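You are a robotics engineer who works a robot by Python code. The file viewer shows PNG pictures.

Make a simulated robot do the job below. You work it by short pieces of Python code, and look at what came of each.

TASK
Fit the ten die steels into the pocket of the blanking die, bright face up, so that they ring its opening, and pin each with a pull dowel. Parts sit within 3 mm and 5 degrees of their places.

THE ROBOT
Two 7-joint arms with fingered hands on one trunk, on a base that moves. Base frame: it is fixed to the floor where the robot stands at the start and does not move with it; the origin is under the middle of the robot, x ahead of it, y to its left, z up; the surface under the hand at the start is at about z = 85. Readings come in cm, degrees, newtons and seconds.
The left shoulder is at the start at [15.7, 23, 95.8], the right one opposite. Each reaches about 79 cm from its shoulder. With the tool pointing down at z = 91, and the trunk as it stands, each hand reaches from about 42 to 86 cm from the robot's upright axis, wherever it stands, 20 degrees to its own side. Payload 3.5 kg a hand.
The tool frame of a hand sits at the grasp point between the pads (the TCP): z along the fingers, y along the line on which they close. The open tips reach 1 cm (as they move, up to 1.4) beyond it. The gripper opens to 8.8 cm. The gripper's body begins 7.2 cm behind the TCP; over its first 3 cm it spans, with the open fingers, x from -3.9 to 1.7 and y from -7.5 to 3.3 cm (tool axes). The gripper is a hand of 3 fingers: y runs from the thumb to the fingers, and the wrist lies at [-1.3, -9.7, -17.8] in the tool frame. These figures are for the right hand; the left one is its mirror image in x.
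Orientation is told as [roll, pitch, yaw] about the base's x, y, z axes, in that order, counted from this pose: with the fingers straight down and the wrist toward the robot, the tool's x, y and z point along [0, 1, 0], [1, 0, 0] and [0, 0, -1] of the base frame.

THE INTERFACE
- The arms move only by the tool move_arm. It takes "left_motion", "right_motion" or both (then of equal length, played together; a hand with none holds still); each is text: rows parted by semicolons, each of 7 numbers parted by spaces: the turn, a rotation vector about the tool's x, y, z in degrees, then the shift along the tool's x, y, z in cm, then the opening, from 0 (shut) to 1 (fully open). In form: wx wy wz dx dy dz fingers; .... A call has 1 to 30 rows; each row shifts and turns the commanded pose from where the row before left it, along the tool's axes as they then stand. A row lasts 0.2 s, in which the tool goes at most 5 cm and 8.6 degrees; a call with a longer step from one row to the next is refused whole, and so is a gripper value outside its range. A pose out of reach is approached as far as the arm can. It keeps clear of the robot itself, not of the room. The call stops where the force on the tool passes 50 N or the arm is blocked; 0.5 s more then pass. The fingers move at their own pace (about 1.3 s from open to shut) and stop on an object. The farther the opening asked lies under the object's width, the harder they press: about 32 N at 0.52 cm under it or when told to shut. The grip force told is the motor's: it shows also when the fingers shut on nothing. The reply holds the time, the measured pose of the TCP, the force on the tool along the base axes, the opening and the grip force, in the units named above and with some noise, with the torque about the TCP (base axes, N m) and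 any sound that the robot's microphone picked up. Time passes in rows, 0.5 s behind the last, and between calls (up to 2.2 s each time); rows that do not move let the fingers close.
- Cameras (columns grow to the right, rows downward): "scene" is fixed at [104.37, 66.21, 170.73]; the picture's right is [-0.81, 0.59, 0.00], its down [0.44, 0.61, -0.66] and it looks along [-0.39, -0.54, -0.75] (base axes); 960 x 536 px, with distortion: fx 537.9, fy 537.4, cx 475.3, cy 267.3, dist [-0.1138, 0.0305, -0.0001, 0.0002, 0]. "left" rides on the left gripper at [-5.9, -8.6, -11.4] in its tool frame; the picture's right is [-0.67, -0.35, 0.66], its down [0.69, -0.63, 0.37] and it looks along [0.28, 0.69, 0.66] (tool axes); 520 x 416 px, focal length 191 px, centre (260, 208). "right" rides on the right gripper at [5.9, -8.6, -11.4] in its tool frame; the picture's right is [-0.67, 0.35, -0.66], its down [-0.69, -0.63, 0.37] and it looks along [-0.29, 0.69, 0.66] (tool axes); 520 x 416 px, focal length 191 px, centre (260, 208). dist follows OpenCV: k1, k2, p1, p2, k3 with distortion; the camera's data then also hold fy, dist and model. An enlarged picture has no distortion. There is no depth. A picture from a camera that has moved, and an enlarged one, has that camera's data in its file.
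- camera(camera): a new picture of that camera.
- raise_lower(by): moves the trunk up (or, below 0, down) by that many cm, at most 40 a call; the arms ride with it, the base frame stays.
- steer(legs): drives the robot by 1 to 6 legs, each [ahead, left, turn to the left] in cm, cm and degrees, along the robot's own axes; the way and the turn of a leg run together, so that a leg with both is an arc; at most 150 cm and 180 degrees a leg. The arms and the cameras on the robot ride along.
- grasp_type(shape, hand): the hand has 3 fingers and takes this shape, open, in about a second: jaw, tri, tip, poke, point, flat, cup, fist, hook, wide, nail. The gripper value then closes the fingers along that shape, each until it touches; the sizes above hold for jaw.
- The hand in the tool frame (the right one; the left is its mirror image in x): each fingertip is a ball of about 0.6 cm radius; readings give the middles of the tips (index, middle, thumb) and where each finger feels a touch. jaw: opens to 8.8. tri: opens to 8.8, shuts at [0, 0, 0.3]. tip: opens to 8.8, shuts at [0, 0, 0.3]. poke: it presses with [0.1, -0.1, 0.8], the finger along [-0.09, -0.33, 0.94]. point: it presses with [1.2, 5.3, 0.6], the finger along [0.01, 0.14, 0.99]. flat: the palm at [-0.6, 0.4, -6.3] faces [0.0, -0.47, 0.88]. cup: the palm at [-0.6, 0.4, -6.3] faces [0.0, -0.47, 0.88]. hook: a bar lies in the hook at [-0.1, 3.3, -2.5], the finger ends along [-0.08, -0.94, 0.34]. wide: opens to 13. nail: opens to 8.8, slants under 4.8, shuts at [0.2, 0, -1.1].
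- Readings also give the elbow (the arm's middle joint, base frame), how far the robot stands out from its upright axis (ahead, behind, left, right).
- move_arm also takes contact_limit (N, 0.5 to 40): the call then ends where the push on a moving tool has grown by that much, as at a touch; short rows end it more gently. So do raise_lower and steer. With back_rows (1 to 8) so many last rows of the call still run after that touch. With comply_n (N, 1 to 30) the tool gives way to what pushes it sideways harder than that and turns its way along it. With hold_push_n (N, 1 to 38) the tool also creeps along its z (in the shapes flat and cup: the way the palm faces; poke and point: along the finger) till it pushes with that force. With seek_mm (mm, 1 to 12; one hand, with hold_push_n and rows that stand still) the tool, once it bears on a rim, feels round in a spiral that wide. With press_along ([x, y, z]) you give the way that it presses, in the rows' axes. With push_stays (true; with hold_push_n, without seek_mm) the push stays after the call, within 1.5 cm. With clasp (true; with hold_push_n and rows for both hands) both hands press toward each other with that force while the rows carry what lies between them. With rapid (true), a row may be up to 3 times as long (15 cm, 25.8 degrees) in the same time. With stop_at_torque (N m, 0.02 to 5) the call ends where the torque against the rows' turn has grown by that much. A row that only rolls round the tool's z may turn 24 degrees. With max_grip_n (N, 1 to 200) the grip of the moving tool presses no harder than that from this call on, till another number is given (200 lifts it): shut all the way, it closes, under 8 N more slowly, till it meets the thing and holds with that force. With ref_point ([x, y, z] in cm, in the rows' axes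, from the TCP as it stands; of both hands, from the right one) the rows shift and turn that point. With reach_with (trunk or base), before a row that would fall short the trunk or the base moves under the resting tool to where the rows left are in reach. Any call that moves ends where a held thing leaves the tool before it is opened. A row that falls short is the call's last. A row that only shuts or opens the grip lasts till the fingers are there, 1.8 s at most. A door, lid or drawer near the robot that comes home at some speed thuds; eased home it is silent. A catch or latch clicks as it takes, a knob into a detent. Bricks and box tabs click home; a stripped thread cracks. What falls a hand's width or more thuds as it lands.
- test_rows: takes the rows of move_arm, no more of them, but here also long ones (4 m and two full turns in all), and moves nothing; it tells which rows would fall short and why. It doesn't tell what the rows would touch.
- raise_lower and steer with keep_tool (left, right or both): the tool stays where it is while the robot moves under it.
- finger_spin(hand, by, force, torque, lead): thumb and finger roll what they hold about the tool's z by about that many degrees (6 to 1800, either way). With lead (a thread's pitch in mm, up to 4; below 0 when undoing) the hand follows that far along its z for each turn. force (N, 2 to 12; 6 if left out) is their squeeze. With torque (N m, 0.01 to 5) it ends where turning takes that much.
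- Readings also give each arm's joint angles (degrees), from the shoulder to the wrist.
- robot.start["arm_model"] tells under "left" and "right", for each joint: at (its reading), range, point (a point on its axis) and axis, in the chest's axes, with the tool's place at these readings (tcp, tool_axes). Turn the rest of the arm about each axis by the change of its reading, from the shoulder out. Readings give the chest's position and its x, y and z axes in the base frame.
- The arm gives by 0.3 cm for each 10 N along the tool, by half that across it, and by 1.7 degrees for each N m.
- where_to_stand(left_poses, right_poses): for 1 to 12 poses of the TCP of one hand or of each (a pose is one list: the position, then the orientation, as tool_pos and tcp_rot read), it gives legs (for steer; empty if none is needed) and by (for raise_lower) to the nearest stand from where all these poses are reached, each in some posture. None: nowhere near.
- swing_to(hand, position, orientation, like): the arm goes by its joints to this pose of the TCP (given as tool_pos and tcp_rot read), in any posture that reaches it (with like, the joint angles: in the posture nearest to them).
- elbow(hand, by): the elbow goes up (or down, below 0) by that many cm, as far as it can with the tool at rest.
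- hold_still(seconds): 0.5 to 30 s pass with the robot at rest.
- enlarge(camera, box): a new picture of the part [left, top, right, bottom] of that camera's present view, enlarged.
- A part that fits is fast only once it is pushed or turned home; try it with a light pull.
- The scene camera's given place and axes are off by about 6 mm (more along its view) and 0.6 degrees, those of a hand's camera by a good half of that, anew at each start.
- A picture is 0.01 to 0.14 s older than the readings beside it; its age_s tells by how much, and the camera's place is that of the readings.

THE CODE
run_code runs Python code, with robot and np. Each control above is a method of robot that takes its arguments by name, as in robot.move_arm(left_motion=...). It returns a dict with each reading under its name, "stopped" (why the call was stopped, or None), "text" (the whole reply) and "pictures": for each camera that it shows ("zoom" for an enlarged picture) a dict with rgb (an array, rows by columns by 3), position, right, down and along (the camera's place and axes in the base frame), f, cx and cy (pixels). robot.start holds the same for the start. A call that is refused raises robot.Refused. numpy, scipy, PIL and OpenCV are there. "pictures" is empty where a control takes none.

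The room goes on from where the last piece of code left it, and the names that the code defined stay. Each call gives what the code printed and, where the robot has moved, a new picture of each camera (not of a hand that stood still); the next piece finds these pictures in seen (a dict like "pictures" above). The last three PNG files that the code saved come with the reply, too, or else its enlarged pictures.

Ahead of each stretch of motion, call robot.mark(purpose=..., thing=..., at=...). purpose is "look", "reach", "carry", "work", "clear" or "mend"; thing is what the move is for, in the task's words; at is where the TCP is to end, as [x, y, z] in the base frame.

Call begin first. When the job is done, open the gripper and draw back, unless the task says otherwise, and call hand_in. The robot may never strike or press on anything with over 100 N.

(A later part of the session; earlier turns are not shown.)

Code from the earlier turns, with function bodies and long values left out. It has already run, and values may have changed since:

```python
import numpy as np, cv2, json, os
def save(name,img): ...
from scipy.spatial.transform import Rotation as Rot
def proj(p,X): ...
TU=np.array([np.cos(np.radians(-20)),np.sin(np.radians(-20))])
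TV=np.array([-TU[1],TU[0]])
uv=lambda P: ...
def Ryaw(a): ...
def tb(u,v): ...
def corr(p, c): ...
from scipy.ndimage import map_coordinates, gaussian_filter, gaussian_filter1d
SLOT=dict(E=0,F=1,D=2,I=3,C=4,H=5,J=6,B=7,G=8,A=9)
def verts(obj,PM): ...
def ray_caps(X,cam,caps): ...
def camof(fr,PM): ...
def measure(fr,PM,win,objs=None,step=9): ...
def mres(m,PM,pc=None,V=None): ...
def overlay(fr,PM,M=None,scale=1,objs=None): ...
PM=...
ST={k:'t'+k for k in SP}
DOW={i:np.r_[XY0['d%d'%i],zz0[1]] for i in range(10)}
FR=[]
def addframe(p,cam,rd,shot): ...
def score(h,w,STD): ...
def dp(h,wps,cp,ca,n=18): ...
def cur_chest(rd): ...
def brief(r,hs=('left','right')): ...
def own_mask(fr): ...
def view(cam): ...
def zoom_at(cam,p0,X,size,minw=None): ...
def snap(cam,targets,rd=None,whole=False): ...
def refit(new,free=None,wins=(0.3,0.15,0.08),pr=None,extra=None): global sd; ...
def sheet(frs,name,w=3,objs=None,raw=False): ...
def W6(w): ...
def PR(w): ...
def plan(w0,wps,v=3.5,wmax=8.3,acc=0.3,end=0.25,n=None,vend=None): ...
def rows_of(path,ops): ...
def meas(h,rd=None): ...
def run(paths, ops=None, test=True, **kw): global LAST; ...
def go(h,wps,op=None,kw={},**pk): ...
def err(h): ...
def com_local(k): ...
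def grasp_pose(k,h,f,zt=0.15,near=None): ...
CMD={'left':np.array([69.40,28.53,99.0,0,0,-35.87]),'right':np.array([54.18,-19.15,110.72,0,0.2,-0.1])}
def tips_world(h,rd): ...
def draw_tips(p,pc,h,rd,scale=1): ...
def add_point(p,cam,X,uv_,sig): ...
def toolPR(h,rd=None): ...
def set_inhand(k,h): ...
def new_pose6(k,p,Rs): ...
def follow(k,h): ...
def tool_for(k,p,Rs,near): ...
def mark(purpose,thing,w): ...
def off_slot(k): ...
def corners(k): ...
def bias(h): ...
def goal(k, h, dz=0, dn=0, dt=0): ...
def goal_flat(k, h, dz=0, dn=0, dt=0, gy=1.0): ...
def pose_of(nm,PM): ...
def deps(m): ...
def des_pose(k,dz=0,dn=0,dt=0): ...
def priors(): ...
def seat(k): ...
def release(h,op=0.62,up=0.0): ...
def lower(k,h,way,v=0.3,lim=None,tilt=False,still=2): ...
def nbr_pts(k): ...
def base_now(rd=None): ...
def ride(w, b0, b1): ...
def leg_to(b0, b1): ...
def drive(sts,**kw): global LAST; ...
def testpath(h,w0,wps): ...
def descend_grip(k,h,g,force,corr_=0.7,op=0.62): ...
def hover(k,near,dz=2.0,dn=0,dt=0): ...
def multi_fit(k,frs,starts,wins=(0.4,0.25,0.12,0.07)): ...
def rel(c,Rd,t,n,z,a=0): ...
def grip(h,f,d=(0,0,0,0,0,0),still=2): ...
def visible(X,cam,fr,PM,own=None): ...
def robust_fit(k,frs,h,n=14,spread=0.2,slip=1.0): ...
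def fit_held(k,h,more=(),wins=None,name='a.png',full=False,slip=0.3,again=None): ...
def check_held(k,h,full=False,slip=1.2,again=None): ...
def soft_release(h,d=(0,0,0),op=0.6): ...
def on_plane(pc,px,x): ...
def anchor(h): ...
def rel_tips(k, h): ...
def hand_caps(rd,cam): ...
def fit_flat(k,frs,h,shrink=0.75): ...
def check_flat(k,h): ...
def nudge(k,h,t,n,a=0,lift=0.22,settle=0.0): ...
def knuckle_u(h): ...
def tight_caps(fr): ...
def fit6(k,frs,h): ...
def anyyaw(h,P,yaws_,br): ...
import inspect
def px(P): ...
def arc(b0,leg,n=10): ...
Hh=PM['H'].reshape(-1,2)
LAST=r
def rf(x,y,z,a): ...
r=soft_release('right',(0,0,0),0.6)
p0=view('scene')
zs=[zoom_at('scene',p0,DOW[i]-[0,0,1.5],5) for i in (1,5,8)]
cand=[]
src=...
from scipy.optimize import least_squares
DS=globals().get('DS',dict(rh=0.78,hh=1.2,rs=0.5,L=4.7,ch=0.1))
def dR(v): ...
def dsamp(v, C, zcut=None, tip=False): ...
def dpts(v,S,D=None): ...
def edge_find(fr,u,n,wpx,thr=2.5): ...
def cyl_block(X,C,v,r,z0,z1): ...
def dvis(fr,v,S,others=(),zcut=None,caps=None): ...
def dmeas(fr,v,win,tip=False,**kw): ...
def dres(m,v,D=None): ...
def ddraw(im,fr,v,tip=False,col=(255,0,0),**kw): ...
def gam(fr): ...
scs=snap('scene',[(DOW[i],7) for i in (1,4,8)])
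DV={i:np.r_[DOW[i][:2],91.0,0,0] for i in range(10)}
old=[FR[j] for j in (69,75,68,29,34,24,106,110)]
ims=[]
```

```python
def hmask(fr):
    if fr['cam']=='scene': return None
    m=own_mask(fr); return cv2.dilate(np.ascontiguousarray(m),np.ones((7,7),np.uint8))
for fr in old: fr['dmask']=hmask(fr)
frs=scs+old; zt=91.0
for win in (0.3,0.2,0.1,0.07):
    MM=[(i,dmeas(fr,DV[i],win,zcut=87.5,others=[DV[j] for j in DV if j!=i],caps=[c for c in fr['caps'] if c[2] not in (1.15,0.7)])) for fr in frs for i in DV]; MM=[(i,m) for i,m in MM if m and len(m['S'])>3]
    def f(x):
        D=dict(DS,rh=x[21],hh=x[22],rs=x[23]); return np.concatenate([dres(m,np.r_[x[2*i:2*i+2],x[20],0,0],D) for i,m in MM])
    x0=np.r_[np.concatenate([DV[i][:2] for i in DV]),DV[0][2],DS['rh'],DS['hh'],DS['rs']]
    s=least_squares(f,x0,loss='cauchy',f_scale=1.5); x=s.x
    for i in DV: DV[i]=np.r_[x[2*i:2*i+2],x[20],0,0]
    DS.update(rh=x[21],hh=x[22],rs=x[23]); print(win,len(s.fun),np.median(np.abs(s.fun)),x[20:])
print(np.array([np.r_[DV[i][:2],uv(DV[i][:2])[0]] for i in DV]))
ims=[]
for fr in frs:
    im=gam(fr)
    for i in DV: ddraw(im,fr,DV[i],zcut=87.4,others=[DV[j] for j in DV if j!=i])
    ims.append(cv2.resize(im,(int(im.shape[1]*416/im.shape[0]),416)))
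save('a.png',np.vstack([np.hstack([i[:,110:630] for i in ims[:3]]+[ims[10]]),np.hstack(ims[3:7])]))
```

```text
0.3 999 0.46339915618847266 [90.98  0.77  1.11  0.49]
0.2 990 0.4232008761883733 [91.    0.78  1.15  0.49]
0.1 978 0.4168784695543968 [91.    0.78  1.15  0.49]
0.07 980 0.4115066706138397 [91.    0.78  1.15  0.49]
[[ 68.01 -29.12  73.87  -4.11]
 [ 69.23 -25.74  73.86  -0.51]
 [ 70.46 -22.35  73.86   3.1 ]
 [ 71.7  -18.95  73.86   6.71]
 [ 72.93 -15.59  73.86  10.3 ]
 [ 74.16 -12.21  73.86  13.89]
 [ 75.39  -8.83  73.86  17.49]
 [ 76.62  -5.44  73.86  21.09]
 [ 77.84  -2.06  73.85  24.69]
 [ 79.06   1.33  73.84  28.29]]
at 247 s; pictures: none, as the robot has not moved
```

View /workdir/runs/start0/a.png

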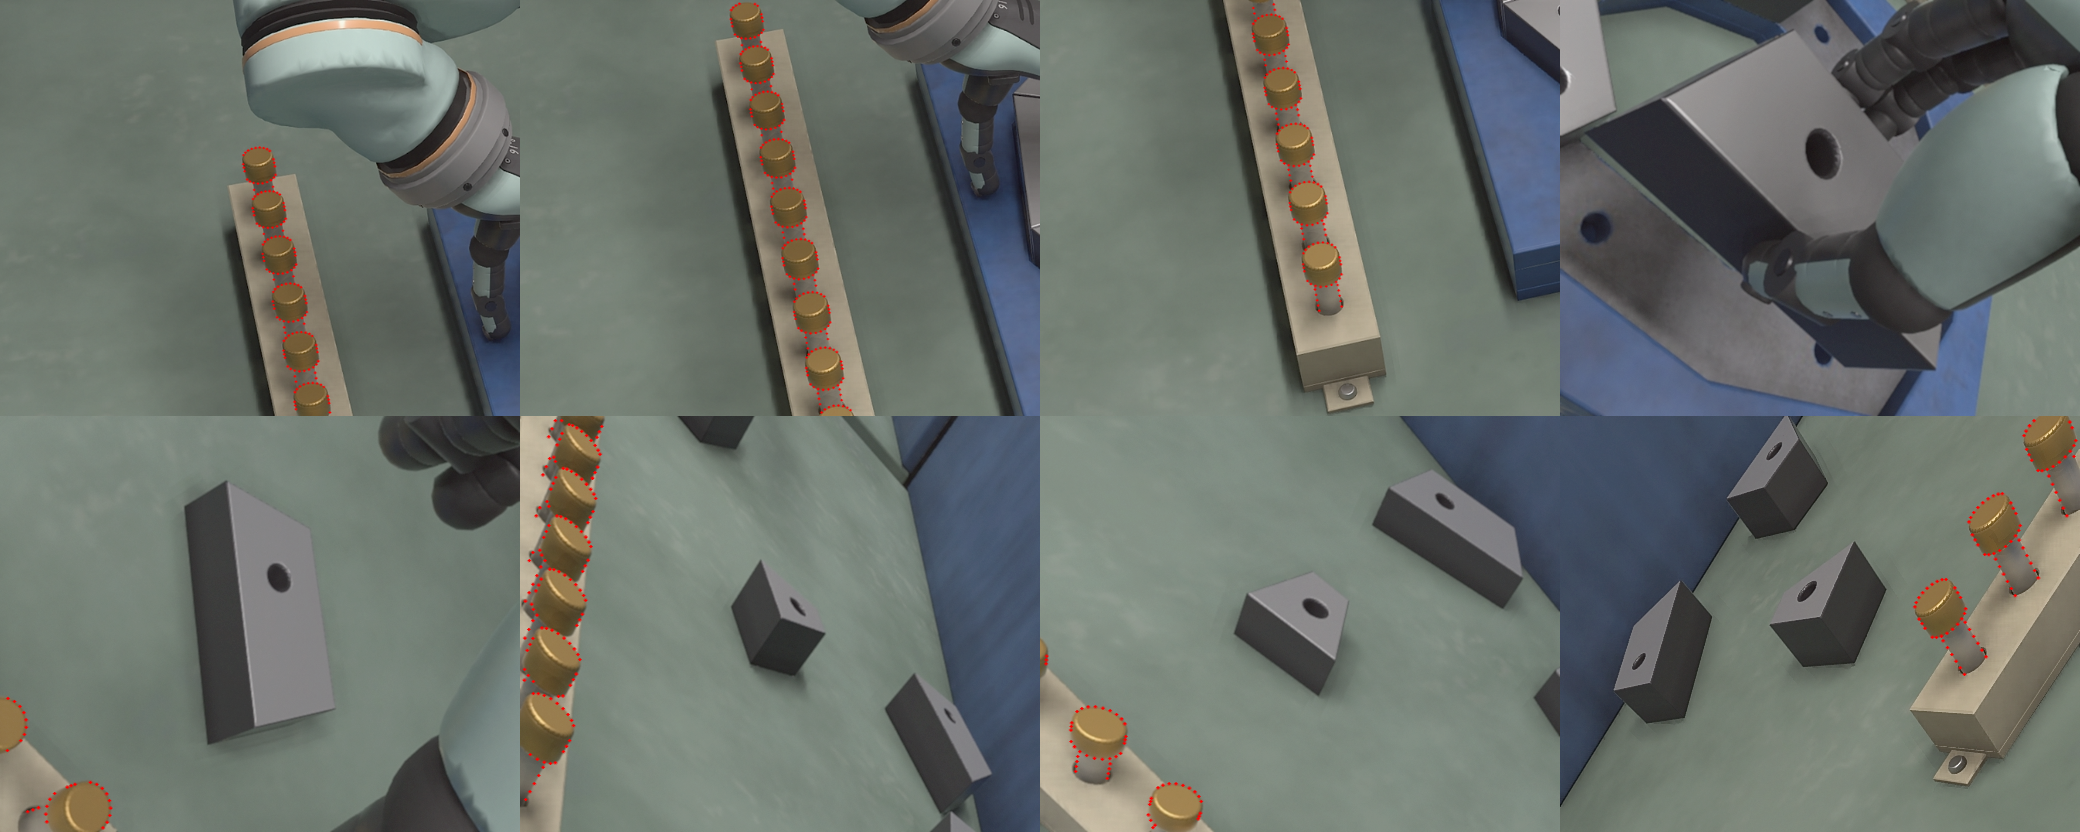

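```python
for i in DV: DOW[i]=np.r_[DV[i][:2],90.42]
HOFF=np.array([-0.18,0.08,0.0])
def dgrasp(i,yaw,dz=0.1): return np.r_[DV[i][:3]-[0,0,dz]-Ryaw(yaw)@HOFF,0,0,yaw]
S_=np.array([[*uv(base_now())[0],base_now()[2]+20]])
for yaw in (-25,-40,-55,-70,-85,-100,-115):
    print(yaw,'dow',[int(score('right',[*DV[i][:2],91,yaw],S_)[0][1]) for i in range(10)],'holes',[int(score('right',[*Hh[i],91,yaw],S_)[0][1]) for i in range(10)])
c=CMD['right'].copy(); g=dgrasp(0,360-62); print(c,g)
w1=np.r_[c[:2],c[2]+2.6,c[3:]]; w2=np.r_[c[:2]+[0.3,-1.5],94.5,0,0,c[5]+12]; w3=np.r_[g[:2]+[-0.6,1.0],94.5,0,0,g[5]-10]; w4=np.r_[g[:2],92.6,0,0,g[5]]
p=plan(c,[w1,w2,w3,w4,g],v=2.5,wmax=8); print(len(p)); print(np.c_[uv(p[:,:2]),p[:,2],p[:,5]])
testpath('right',c,[w1,w2,w3,w4,g])
cp,ca=cur_chest(LAST); o=dp('right',[[*c[:3],c[5]],[*w2[:3],w2[5]],[*w3[:3],w3[5]],[*g[:3],g[5]]],cp,ca); print(o[1])
```

```text
-25 dow [20, 27, 32, 35, 35, 34, 31, 27, 23, 17] holes [21, 15, 5, -3, 1, 9, 22, 27, 32, 32]
-40 dow [37, 40, 39, 38, 34, 31, 27, 23, 18, 10] holes [21, 14, 5, 0, 4, 12, 23, 25, 31, 32]
-55 dow [40, 38, 37, 34, 30, 27, 22, 17, 11, 0] holes [23, 16, 7, 3, 9, 17, 22, 24, 29, 32]
-70 dow [37, 36, 33, 30, 26, 22, 16, 7, -3, -8] holes [27, 20, 10, 7, 14, 21, 20, 21, 27, 31]
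-85 dow [32, 30, 28, 24, 18, 13, -1, -5, -9, -10] holes [31, 25, 15, 11, 19, 22, 18, 20, 25, 29]
-100 dow [15, 17, 11, 7, 0, -6, -8, -10, -10, -10] holes [35, 30, 20, 17, 24, 21, 16, 18, 23, 27]
-115 dow [-1, -8, -7, -9, -10, -10, -10, -10, -10, -10] holes [37, 36, 26, 23, 26, 20, 15, 16, 20, 26]
[ 60.62 -11.5   89.22  -2.31   0.65 152.69] [ 68.13 -28.97  90.9    0.     0.   298.  ]
24
[[ 60.9    9.93  89.22 152.69]
 [ 60.9    9.93  89.97 152.69]
 [ 60.9    9.93  91.47 152.69]
 [ 61.17   9.47  93.57 156.8 ]
 [ 61.69   8.62  94.5  164.69]
 [ 62.32   7.79  94.5  172.68]
 [ 63.01   6.99  94.5  180.67]
 [ 63.72   6.19  94.5  188.66]
 [ 64.45   5.41  94.5  196.65]
 [ 65.19   4.62  94.5  204.65]
 [ 65.93   3.85  94.5  212.64]
 [ 66.67   3.07  94.5  220.63]
 [ 67.42   2.3   94.5  228.62]
 [ 68.18   1.53  94.5  236.61]
 [ 68.93   0.77  94.5  244.6 ]
 [ 69.69   0.02  94.5  252.6 ]
 [ 70.44  -0.73  94.5  260.59]
 [ 71.2   -1.48  94.5  268.58]
 [ 71.96  -2.2   94.5  276.57]
 [ 72.7   -2.91  94.5  284.56]
 [ 73.43  -3.53  94.18 292.56]
 [ 73.92  -3.91  92.77 297.91]
 [ 73.93  -3.92  91.52 298.  ]
 [ 73.93  -3.92  90.9  298.  ]]
23 1 every row is in reach
(np.float64(-99.10313505205845), array([ 94.86,  -7.95,  41.  ,  35.81,  63.81, 180.  , -71.42]), array([ 87.03, -11.37,  47.  ,  64.08,  97.72,  98.64, 165.18]))
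at 247 s; pictures: scene
```

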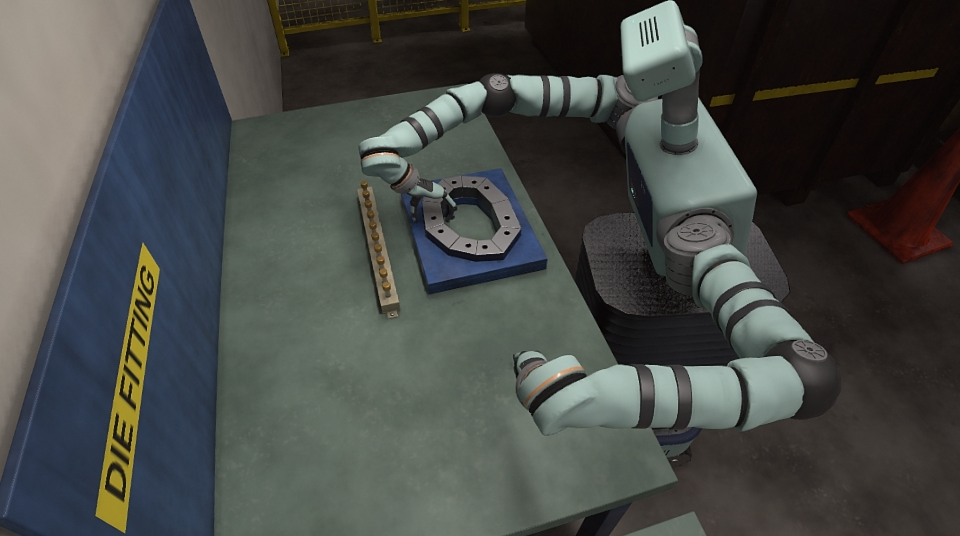

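```python
w1=np.r_[c[:2],c[2]+2.6,c[3:]]; w2=np.r_[tb(60.6,8.5),94.3,0,0,c[5]+12]; w2b=np.r_[tb(62.5,2.5),94.5,0,0,c[5]+65]; w3=np.r_[tb(72.3,-3.3),94.5,0,0,g[5]-10]; w4=np.r_[g[:2],92.6,0,0,g[5]]
o=dp('right',[[*w[:3],w[5]] for w in (c,w2,w2b,w3,g)],cp,ca); print(o[1])
p=plan(c,[w1,w2,w2b,w3,w4,g],v=2.5,wmax=8); print(len(p))
if o[1][0]>5:
    mark('reach','pull dowel',g)
    r=run({'right':np.vstack([p,p[-1:]])},{'right':[0.6]*4+[0.4]}); brief(r,['right']); err('right')
    rr=snap('right',[(DV[0][:3]-[0,0,1.5],7),(DV[2][:3]-[0,0,1.5],11)]); sc=snap('scene',[(DV[0][:3],7)])
    ims=[]
    for fr in rr+sc:
        im=gam(fr)
        for i in DV: ddraw(im,fr,DV[i],zcut=87.4,others=[DV[j] for j in DV if j!=i])
        ims.append(cv2.resize(im,(int(im.shape[1]*536/im.shape[0]),536)))
    save('a.png',np.hstack([ims[0],ims[1],ims[2][:,200:760]]))
```

```text
(np.float64(13.557234139812898), array([ 115.12,   19.97, -115.  ,   36.15,  -88.3 ,  142.09,  -28.56]), array([ 127.01,   36.35, -133.  ,   64.09,  -94.73,   57.77, -114.  ]))
24
t 252.8 stopped None {}
right [68.1, -28.88, 90.96] [0.0, 0.2, -61.9] F [0.2, -0.2, -0.4] T [0.04, -0.02, 0.0] open 3.5 grip 0.0 
   q [116.9, 43.7, -108.4, 66.8, -120.3, 74.2, -117.9] tips [[0.53, 2.41, 0.41], [-0.89, 2.35, 0.47], [-0.07, -2.44, 0.25]]
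   right joints allow a turn about the tool's z of [40.0, -40.0]
right meas-cmd [-0.03  0.09  0.06  0.    0.2   0.1 ]
at 253 s; pictures: scene, right, a.png
```

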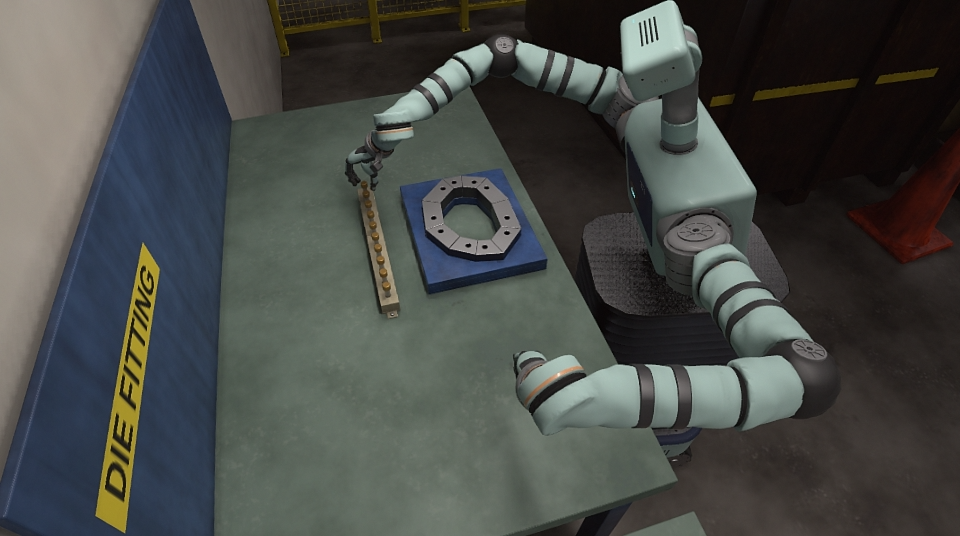

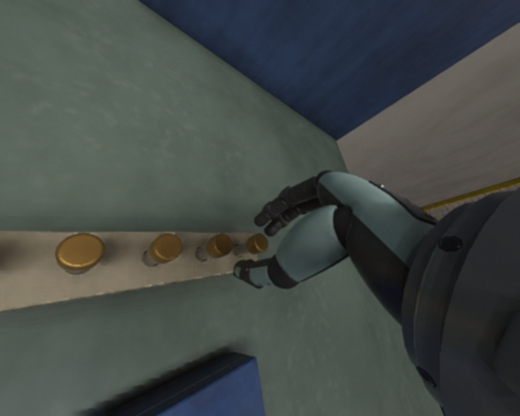

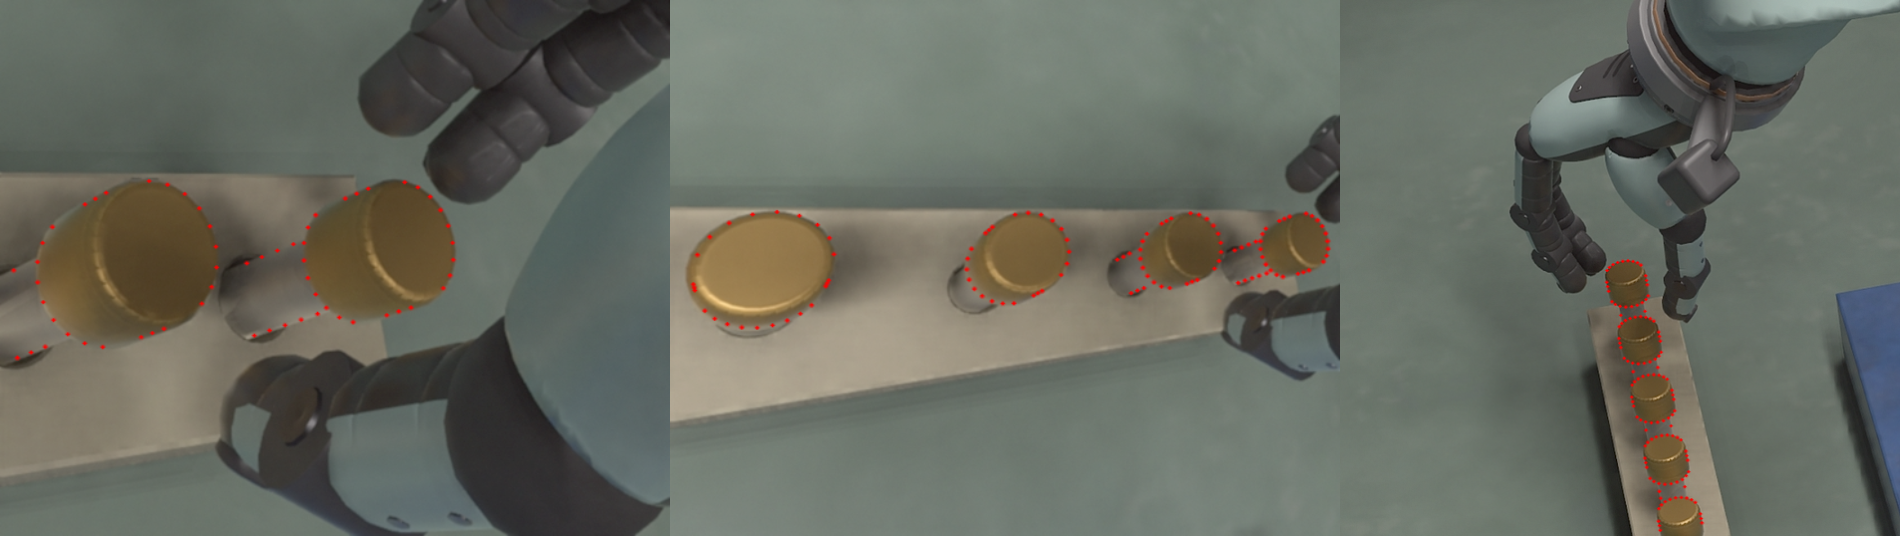

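```python
src='''
PLACED=globals().get('PLACED',{})   # hole -> pose
def statics(skip=None): return [(DV[i],87.5) for i in DV if i!=skip]+[(v,90.4) for v in PLACED.values()]
def dow_caps(): return [(v[:3]-[0,0,0.5],v[:3]-[0,0,0.9],1.15) for v,_ in statics()]+[(v[:3]-[0,0,.6],v[:3]-[0,0,4],0.7) for v,z in statics() if z<88]+globals().get('XCAP',[])
def hcaps(fr): return [c for c in fr['caps'] if c[2] not in (1.15,0.7)]
def fit_shot(frs,wins=(0.25,0.1),ref_steels=True):
    ns='n%d'%frs[0]['shot']; S=statics(); sg=np.array([.0015]*3+[.15]*3)
    for fr in frs:
        if 'dmask' not in fr: fr['dmask']=hmask(fr)
    for win in wins:
        MM=[(fr,v,dmeas(fr,v,win,zcut=z,others=[w for w,_ in S if w is not v],caps=hcaps(fr))) for fr in frs for v,z in S]; MM=[x for x in MM if x[2] and len(x[2]['S'])>3]
        M=sum([measure(fr,PM,win) for fr in frs],[]) if ref_steels else []
        Vs=[verts(m['obj'],PM) for m in M]
        def f(x):
            PM[ns]=x*sg; pcs={id(fr):camof(fr,PM) for fr in frs}; out=[x*1.8]
            for fr,v,m in MM: m['pc']=pcs[id(fr)]; out.append(dres(m,v))
            for m,V in zip(M,Vs): out.append(mres(m,PM,pcs[id(m['fr'])],V)*m['w'])
            return np.concatenate(out)
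        s=least_squares(f,PM[ns]/sg,loss='soft_l1',f_scale=1.0); f(s.x)
    return len(s.fun),float(np.median(np.abs(s.fun[6:]))) if len(s.fun)>6 else None
def true_tool(fr):
    h=fr['cam']; pn=corr(fr['p'],PM['c_'+h]); pc=camof(fr,PM)
    A=np.c_[pn['right'],pn['down'],pn['along']]; B=np.c_[pc['right'],pc['down'],pc['along']]; D=B@A.T
    P,R=toolPR(h,fr['rd']); return D@(P-pn['position'])+pc['position'],D@R
def dshow(frs,held=None,zcut=None,name='a.png',model=False):
    ims=[]
    for fr in frs:
        im=overlay(fr,PM) if model else gam(fr); S=statics()
        for v,z in S: ddraw(im,fr,v,zcut=z,others=[w for w,_ in S if w is not v],col=(0,255,255))
        if held is not None: ddraw(im,fr,held,tip=zcut is None,zcut=zcut,col=(255,0,0))
        im=cv2.resize(im,(int(im.shape[1]*536/im.shape[0]),536),interpolation=cv2.INTER_CUBIC); ims.append(im[:,180:780] if fr['cam']=='scene' else im)
    save(name,np.hstack(ims))
'''
open('lib14.py','w').write(src); exec(src)
print(fit_shot(rr)); P,R=true_tool(rr[0]); print(P,meas('right'),'head in tool',R.T@(DV[0][:3]-P))
```

```text
(172, 0.5561329881370889)
[ 68.1  -28.91  90.91] [ 68.1  -28.88  90.96   0.     0.2  298.1 ] head in tool [-0.19  0.15 -0.09]
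at 253 s; pictures: none, as the robot has not moved
```

```python
r=grip('right',15); brief(r,['right']); err('right')
src='''
def dfit(v,frs,zcut=None,tip=False,wins=(0.3,0.15,0.08),sg=(.3,.3,.3,.06,.06),shape=()):
    mu=np.array(v,float); v=mu.copy(); sg=np.array(sg); oth=[w for w,_ in statics()]
    for win in wins:
        MM=[dmeas(fr,v,win,tip=tip,zcut=zcut,others=oth,caps=hcaps(fr)) for fr in frs]; MM=[m for m in MM if m and len(m['S'])]
        def f(x):
            D=dict(DS,**dict(zip(shape,x[5:]))); return np.concatenate([(x[:5]-mu)/sg]+[dres(m,x[:5],D) for m in MM])
        s=least_squares(f,np.r_[v,[DS[k] for k in shape]],loss='cauchy',f_scale=1.5,x_scale=np.r_[sg,[.1]*len(shape)]); v=s.x[:5]; DS.update(zip(shape,s.x[5:]))
    C=np.linalg.inv(s.jac.T@s.jac); sd_=np.sqrt(np.diag(C))
    print('dowel fit n',[(len(m['S']),m['tot']) for m in MM],'res %.2f'%np.median(np.abs(s.fun[5:])),'sd',sd_[:3],np.degrees(sd_[3:5]))
    return v
def dtip(v): return v[:3]+dR(v)@[0,0,-DS['hh']-DS['L']]
'''
open('lib15.py','w').write(src); exec(src)
rr=snap('right',[(DV[0][:3]-[0,0,1.5],7)]); sc=snap('scene',[(DV[0][:3],7)])
dshow(rr+sc)
```

```text
t 254.6 stopped None {}
right [68.1, -28.89, 90.94] [0.0, 0.1, -61.8] F [0.8, -1.0, 0.2] T [-0.01, -0.03, 0.01] open 0.74 grip 11.0 
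   q [116.9, 43.7, -108.5, 66.9, -120.4, 74.1, -117.7] tips [[0.5, 0.64, 0.33], [-0.93, 0.75, 0.31], [-0.05, -1.27, 0.19]]
   left_mean force [0.13, -0.13, 0.35]
   right_mean force [0.41, -0.54, 0.26]
   right_touch [[0.21, 0.45, 0.35], [-0.72, 0.62, 0.42], [-0.1, -0.91, 0.18]]
   right joints allow a turn about the tool's z of [40.0, -40.0]
right meas-cmd [-0.03  0.08  0.04  0.    0.1   0.2 ]
at 255 s; pictures: scene, right, a.png
```

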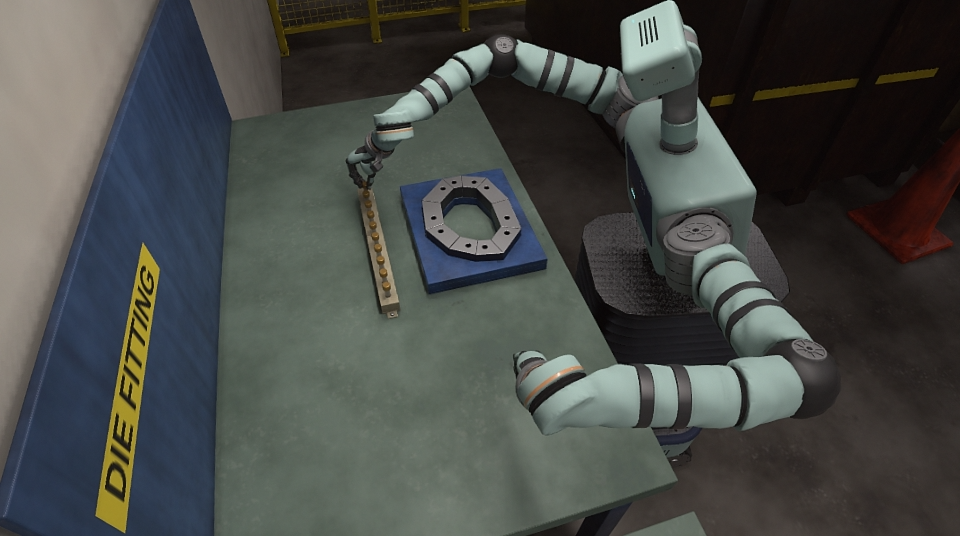

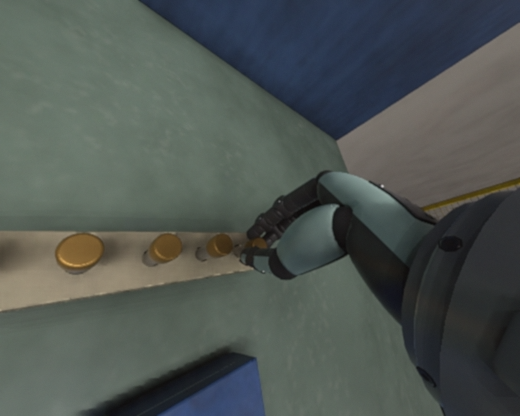

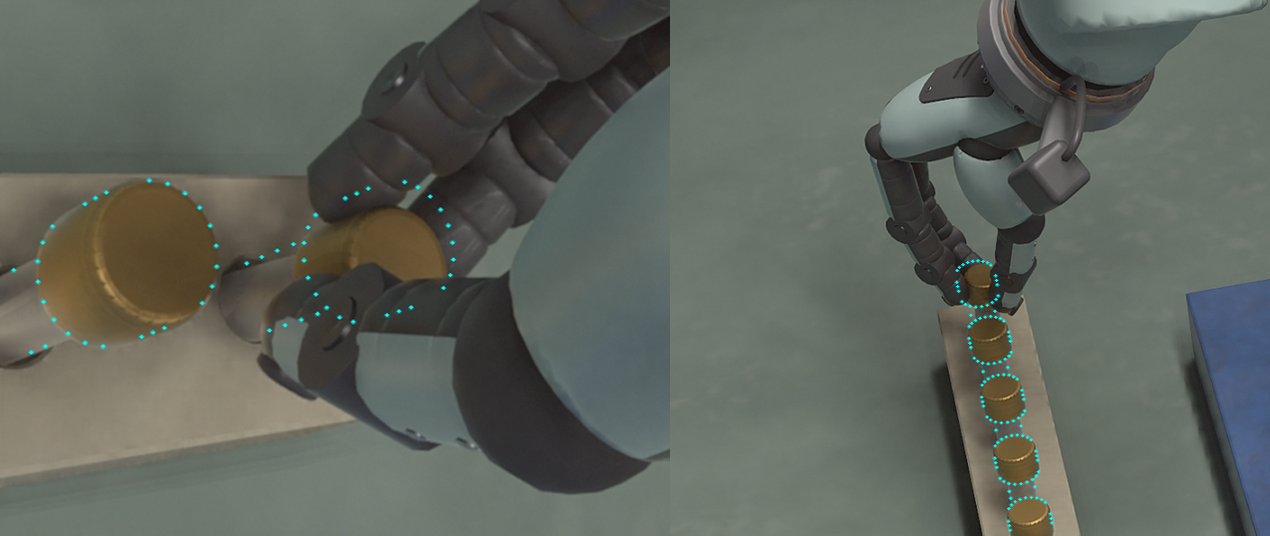

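```python
HOLE={v:k for k,v in SLOT.items()}
def shole(i): return verts(ST[HOLE[i]],PM)[8]
def dhole(i): return np.r_[PM['H'].reshape(-1,2)[i],shole(i)[2]]
ZTOP=shole(0)[2]; print(ZTOP)
held0=DV.pop(0); c=CMD['right'].copy(); yaw=290
tg=np.r_[shole(0)[:2]-(Ryaw(yaw)@[-0.19,0.05,0])[:2],97.5,0,0,yaw]
w1=np.r_[c[:2],c[2]+3.0,0,0,c[5]]; w2=np.r_[c[:2]-2.5*TU+0.6*TV,97.2,0,0,c[5]-1]; w3=np.r_[tg[:2]+3*TU-1*TV,98.0,0,0,yaw+1]
p=plan(c,[w1,w2,w3,tg],v=2.2,acc=0.25,end=0.25); print(np.c_[uv(p[:,:2]),p[:,2],p[:,5]])
mark('carry','pull dowel',tg-[0,0,6.2,0,0,0])
r=run({'right':np.vstack([p,p[-1:]])}); brief(r,['right']); err('right')
P,R=toolPR('right'); v=np.r_[P+R@[-0.19,-0.15,-0.09],0,0]
rr=snap('right',[(v[:3]-[0,0,4],8),(shole(0),16)]); sc=snap('scene',[(v[:3]-[0,0,4],7)])
dshow(rr+sc,v)
```

```text
90.27761756166561
[[ 73.93  -3.92  90.9  298.  ]
 [ 73.93  -3.92  91.43 298.  ]
 [ 73.93  -3.92  92.5  298.  ]
 [ 73.91  -3.92  94.11 297.99]
 [ 73.    -3.72  96.01 297.64]
 [ 71.34  -3.3   97.22 296.96]
 [ 69.35  -2.57  97.51 295.98]
 [ 67.37  -1.76  97.68 294.95]
 [ 65.41  -0.92  97.8  293.9 ]
 [ 63.44  -0.08  97.9  292.88]
 [ 61.47   0.76  97.97 291.88]
 [ 59.48   1.54  98.   291.  ]
 [ 57.97   2.07  97.89 290.44]
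 [ 56.97   2.4   97.67 290.11]
 [ 56.48   2.54  97.5  290.  ]]
t 258.1 stopped None {}
right [53.84, -16.77, 97.54] [-0.3, 0.0, -69.9] F [-0.1, 0.2, -0.6] T [0.0, -0.02, 0.02] open 0.88 grip 10.2 
   q [136.0, 59.3, -110.0, 114.6, -127.0, 97.7, -93.5] tips [[0.49, 0.62, 0.24], [-1.0, 0.8, 0.33], [0.06, -1.25, 0.13]]
   right_touch [[0.29, 0.29, 0.35], [-0.72, 0.58, 0.3], [-0.05, -0.89, 0.19]]
   right joints allow a turn about the tool's z of [270.0, -70.0]
right meas-cmd [-0.1   0.16  0.04 -0.3   0.    0.1 ]
at 258 s; pictures: scene, right, a.png
```

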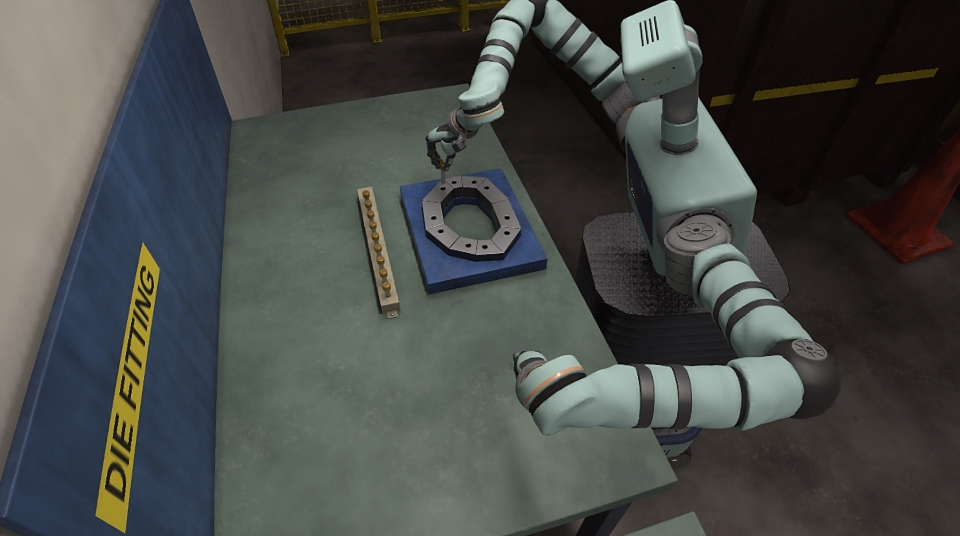

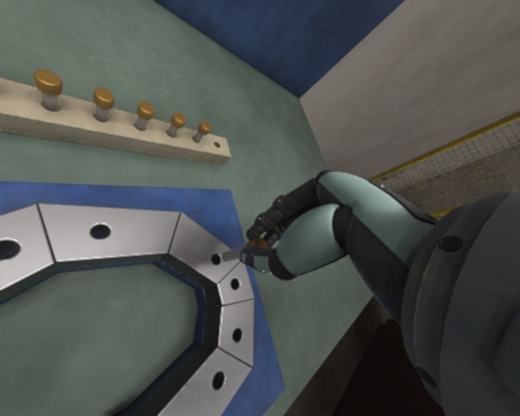

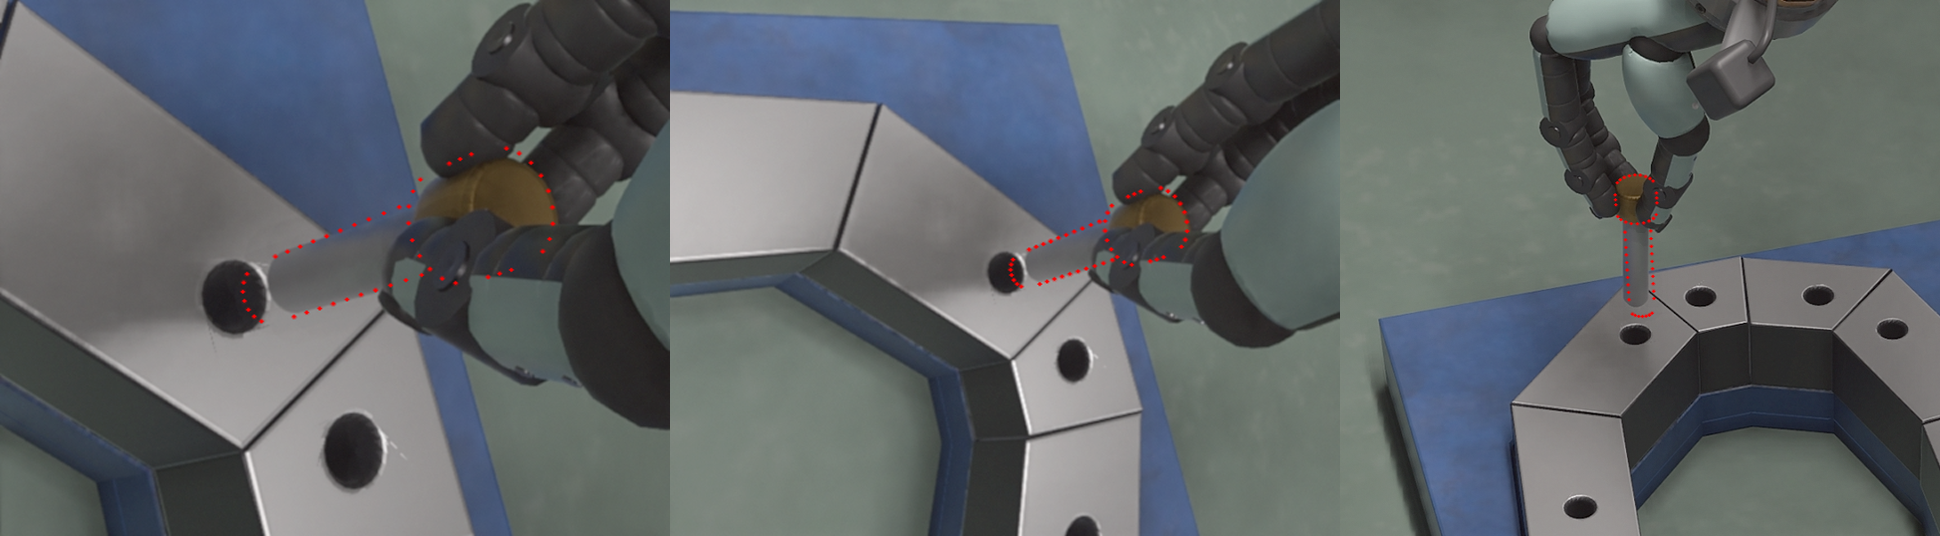

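```python
p0=view('scene'); z1=zoom_at('scene',p0,v[:3]-[0,0,4],3); p1=view('right'); z2=zoom_at('right',p1,v[:3]-[0,0,4.5],4)
def g2(im): return (255*(im/255.)**0.7).astype(np.uint8)
save('a.png',np.hstack([cv2.resize(g2(z1['rgb'])[60:460,340:620],None,fx=2.2,fy=2.2,interpolation=cv2.INTER_CUBIC),cv2.resize(g2(z2['rgb']),(1100,880),interpolation=cv2.INTER_CUBIC)]))
```

```text
at 258 s; pictures: a.png
```

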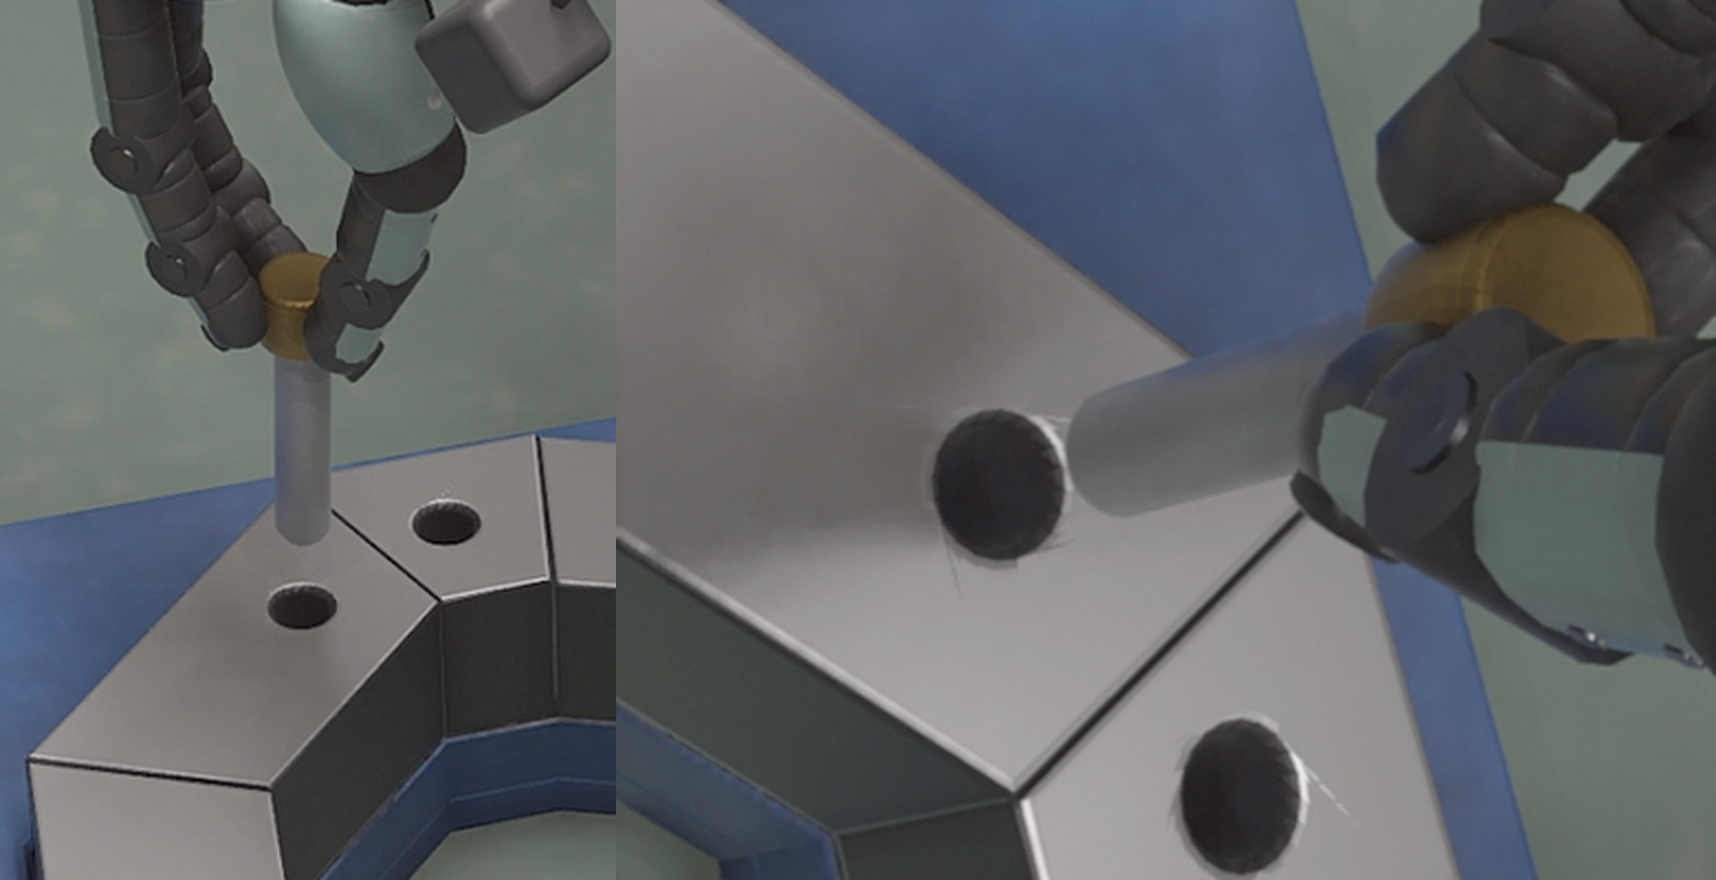

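```python
def back(pz,pts):
    pts=np.array(pts,float); x=(pts[:,0]-616)*520/1100; y=pts[:,1]*416/880
    return np.c_[(x-pz['cx'])/pz['f']*191.3+260,(y-pz['cy'])/pz['f']*191.3+208]
print({k:z2[k] for k in ('f','cx','cy')},z2['along'],p1['along'])
th=back(z2,[(1295,420),(1325,345),(1380,315),(1450,315),(1500,295),(1560,328),(1716,328),(1716,690),(1600,675),(1380,570),(1280,490)])
ix=back(z2,[(1370,130),(1372,205),(1420,255),(1500,228),(1570,195),(1620,145),(1716,100),(1716,0),(1480,0)])
DMASK=np.zeros((416,520),np.uint8)
for P_ in (th,ix): cv2.fillPoly(DMASK,[np.round(P_-0.5).astype(np.int32)],1)
big=np.array([(262,245),(275,238),(283,222),(275,205),(318,172),(360,172),(410,195),(445,215),(520,185),(520,416),(405,416),(400,320),(350,258),(290,282),(262,278)],np.int32); cv2.fillPoly(DMASK,[big],1)
src='''
def dsamp(v,C,zcut=None,tip=False):
    c=dR(v).T@(C-v[:3]); ph=np.arctan2(c[1],c[0]); d=np.hypot(c[0],c[1]); o=[]
    ah=np.arccos(min(0.99,DS['rh']/d)); as_=np.arccos(min(0.99,DS['rs']/d))
    for a in np.linspace(ah+0.45,2*np.pi-ah-0.45,9): o.append((0,ph+a,0))
    for s in (-1,1):
        for t in (0.3,0.5,0.7): o.append((1,ph+s*ah,t))
        for t in np.linspace(0.05,0.95,14): o.append((3,ph+s*as_,t))
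    for a in np.linspace(-ah+0.35,ah-0.35,9): o.append((2,ph+a,0))
    if tip:
        w=c-[0,0,-DS['hh']-DS['L']+DS['rs']]; w/=np.linalg.norm(w); e1=np.cross([0,0,1.],w); e1/=np.linalg.norm(e1); e2=np.cross(e1,w)
        if e2[2]>0: e2=-e2
        for a in np.linspace(-1.2,1.2,9): n=np.cos(a)*e2+np.sin(a)*e1; o.append((4,np.arctan2(n[1],n[0]),np.arcsin(n[2])))
    return np.array(o)
def dpts(v,S,D=None,C=None):
    D=D or DS; k,a,t=S.T; Lc=D['L']-D['rs']
    r=np.select([k==0,k<3,k==3],[D['rh']-D['ch']*0.3,D['rh'],D['rs']],D['rs']*np.cos(t))
    z=np.select([k==0,k==1,k==2,k==3],[-D['ch']*0.3+0*t,-t*D['hh'],-D['hh']+0*t,-D['hh']-t*Lc],-D['hh']-Lc+D['rs']*np.sin(t))
    R=dR(v); X=np.c_[r*np.cos(a),r*np.sin(a),z]@R.T+v[:3]
    if C is None: return X,None
    T=np.where(((k==1)|(k==3))[:,None],[0,0,1.],np.c_[-np.sin(a),np.cos(a),0*a])@R.T
    N=np.c_[np.cos(t)*np.cos(a),np.cos(t)*np.sin(a),np.sin(t)]@R.T; T4=np.cross(N,C-X); T4/=np.linalg.norm(T4,axis=1)[:,None]
    return X,np.where((k==4)[:,None],T4,T)
def dmeas(fr,v,win,tip=False,**kw):
    pc=camof(fr,PM); S=dsamp(v,pc['position'],tip=tip); S=S[dvis(fr,v,S,**kw)]
    if len(S)<3: return None
    X,T=dpts(v,S,C=pc['position']); u=proj(pc,X); t=proj(pc,X+0.01*T)-u; t/=np.linalg.norm(t,axis=1)[:,None]; n=np.c_[-t[:,1],t[:,0]]; sc=pc['f']/((X-pc['position'])@pc['along'])
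    e,good,g=edge_find(fr,u,n,np.maximum(win*sc,1.5),thr=1.2)
    return dict(pc=pc,S=S[good],n=n[good],u=e[good],sig=np.sqrt(0.35**2+(0.015*sc[good])**2),sc=sc[good],g=g[good],tot=len(S))
def fcaps(fr):
    if fr['cam']!='scene': return []
    rd=fr['rd']; P,R=toolPR('right',rd); T=lambda x:P+R@np.array(x,float); tips=np.array(rd['right_fingertips']); c=[]
    for i in (0,1): t=tips[i]; s=np.array([np.sign(t[0]+0.2)*0.2,0.25,0]); c+=[(T(t+s),T([t[0]*1.2,t[1]+1.5,-2.6]),0.62),(T([t[0]*1.2,t[1]+1.5,-2.6]),T([t[0]*1.4,2.3,-7.5]),1.0)]
    t=tips[2]; c+=[(T(t+[0,-0.3,0]),T([0,t[1]-1.2,-2.4]),0.68),(T([0,t[1]-1.2,-2.4]),T([0,-3.8,-8]),1.3)]
    return c+[(T((4,-8.6,-11.4)),T((6.2,-8.6,-11.4)),1.8),(T((0,-8.6,-13)),T((4,-8.6,-11.4)),1.0),(T((-1.3,-6,-13)),T((-1.3,-9.7,-17.8)),4.2)]
def dfit(v,frs,zcut=None,tip=True,wins=(0.35,0.2,0.1,0.07),sg=(.3,.3,.15,.06,.06),shape=(),mu=None,quiet=False):
    v=np.array(v,float); mu=v.copy() if mu is None else mu; sg=np.array(sg); oth=[w for w,_ in statics()]
    for win in wins:
        MM=[dmeas(fr,v,win,tip=tip,zcut=zcut,others=oth,caps=fcaps(fr)) for fr in frs]; MM=[m for m in MM if m and len(m['S'])]
        def f(x):
            D=dict(DS,**dict(zip(shape,x[5:]))); return np.concatenate([(x[:5]-mu)/sg]+[dres(m,x[:5],D) for m in MM])
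        s=least_squares(f,np.r_[v,[DS[k] for k in shape]],loss='cauchy',f_scale=1.5,x_scale=np.r_[sg,[.1]*len(shape)]); v=s.x[:5]; DS.update(zip(shape,s.x[5:]))
    score=float(sum((np.exp(-0.5*(dres(m,v)/1.2)**2)*np.minimum(m['g']/4,1)).sum() for m in MM))
    if not quiet:
        C=np.linalg.inv(s.jac.T@s.jac); sd_=np.sqrt(np.diag(C))
        print('dowel fit n',[(len(m['S']),m['tot']) for m in MM],'score %.0f res %.2f'%(score,np.median(np.abs(s.fun[5:]))),'sd',sd_[:3],np.degrees(sd_[3:5]),sd_[5:])
    return (v,score) if quiet else v
def dshow(frs,held=None,zcut=None,name='a.png',model=False):
    ims=[]
    for fr in frs:
        im=overlay(fr,PM) if model else gam(fr); S=statics()
        for v,z in S: ddraw(im,fr,v,zcut=z,others=[w for w,_ in S if w is not v],col=(0,255,255))
        if held is not None: ddraw(im,fr,held,tip=True,zcut=zcut,col=(0,255,0),caps=fcaps(fr))
        im=cv2.resize(im,(int(im.shape[1]*536/im.shape[0]),536),interpolation=cv2.INTER_CUBIC); ims.append(im[:,180:780] if fr['cam']=='scene' else im)
    save(name,np.hstack(ims))
'''
open('lib16.py','w').write(src); exec(src)
DS['L']=4.55
XCAP=[(v[:3],v[:3]-[0,0,5.3],0.9)]
rr=snap('right',[(v[:3]-[0,0,3.5],6),(shole(0),16),(shole(9),16)]); sc=snap('scene',[(v[:3]-[0,0,4],5)])
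for fr in rr: fr['dmask']=DMASK; fr['mask']=cv2.dilate(DMASK,np.ones((7,7),np.uint8))
print(fit_shot(rr),PM['n%d'%rr[0]['shot']])
v1=dfit(v,[rr[0],sc[0]]); print(v1,np.degrees(v1[3:]),dtip(v1)-shole(0))
v2=dfit(v1,[rr[0],sc[0]],wins=(0.1,0.07),shape=('L',),mu=v); print(v2,np.degrees(v2[3:]),dtip(v2)-shole(0),DS)
P,R=true_tool(rr[0]); print('in hand',R.T@(v2[:3]-P),R.T@(dtip(v2)-P))
dshow([rr[0],rr[1],sc[0]],v2,model=True)
```

```text
{'f': 1147.4, 'cx': 443.8, 'cy': -79.0} [-0.03 -0.75 -0.66] [-0.03 -0.75 -0.66]
(716, 0.4109794557586445) [-0.    0.   -0.   -0.07 -0.2   0.04]
dowel fit n [(33, 33), (46, 47)] score 67 res 0.41 sd [0.01 0.02 0.02] [0.17 0.13] []
[ 53.57 -16.77  97.61  -0.03  -0.03] [-1.65 -1.7 ] [-0.05  0.12  1.63]
dowel fit n [(33, 33), (45, 47)] score 68 res 0.41 sd [0.02 0.03 0.03] [0.45 0.24] [0.04]
[ 53.58 -16.74  97.63  -0.04  -0.03] [-2.11 -1.47] [-0.05  0.1   1.62] {'rh': np.float64(0.7766518921222317), 'hh': np.float64(1.149439810431468), 'rs': np.float64(0.48765220812322424), 'L': np.float64(4.592559011992067), 'ch': 0.1}
in hand [-0.35 -0.23 -0.07] [-0.23  0.03  5.66]
at 258 s; pictures: a.png
```

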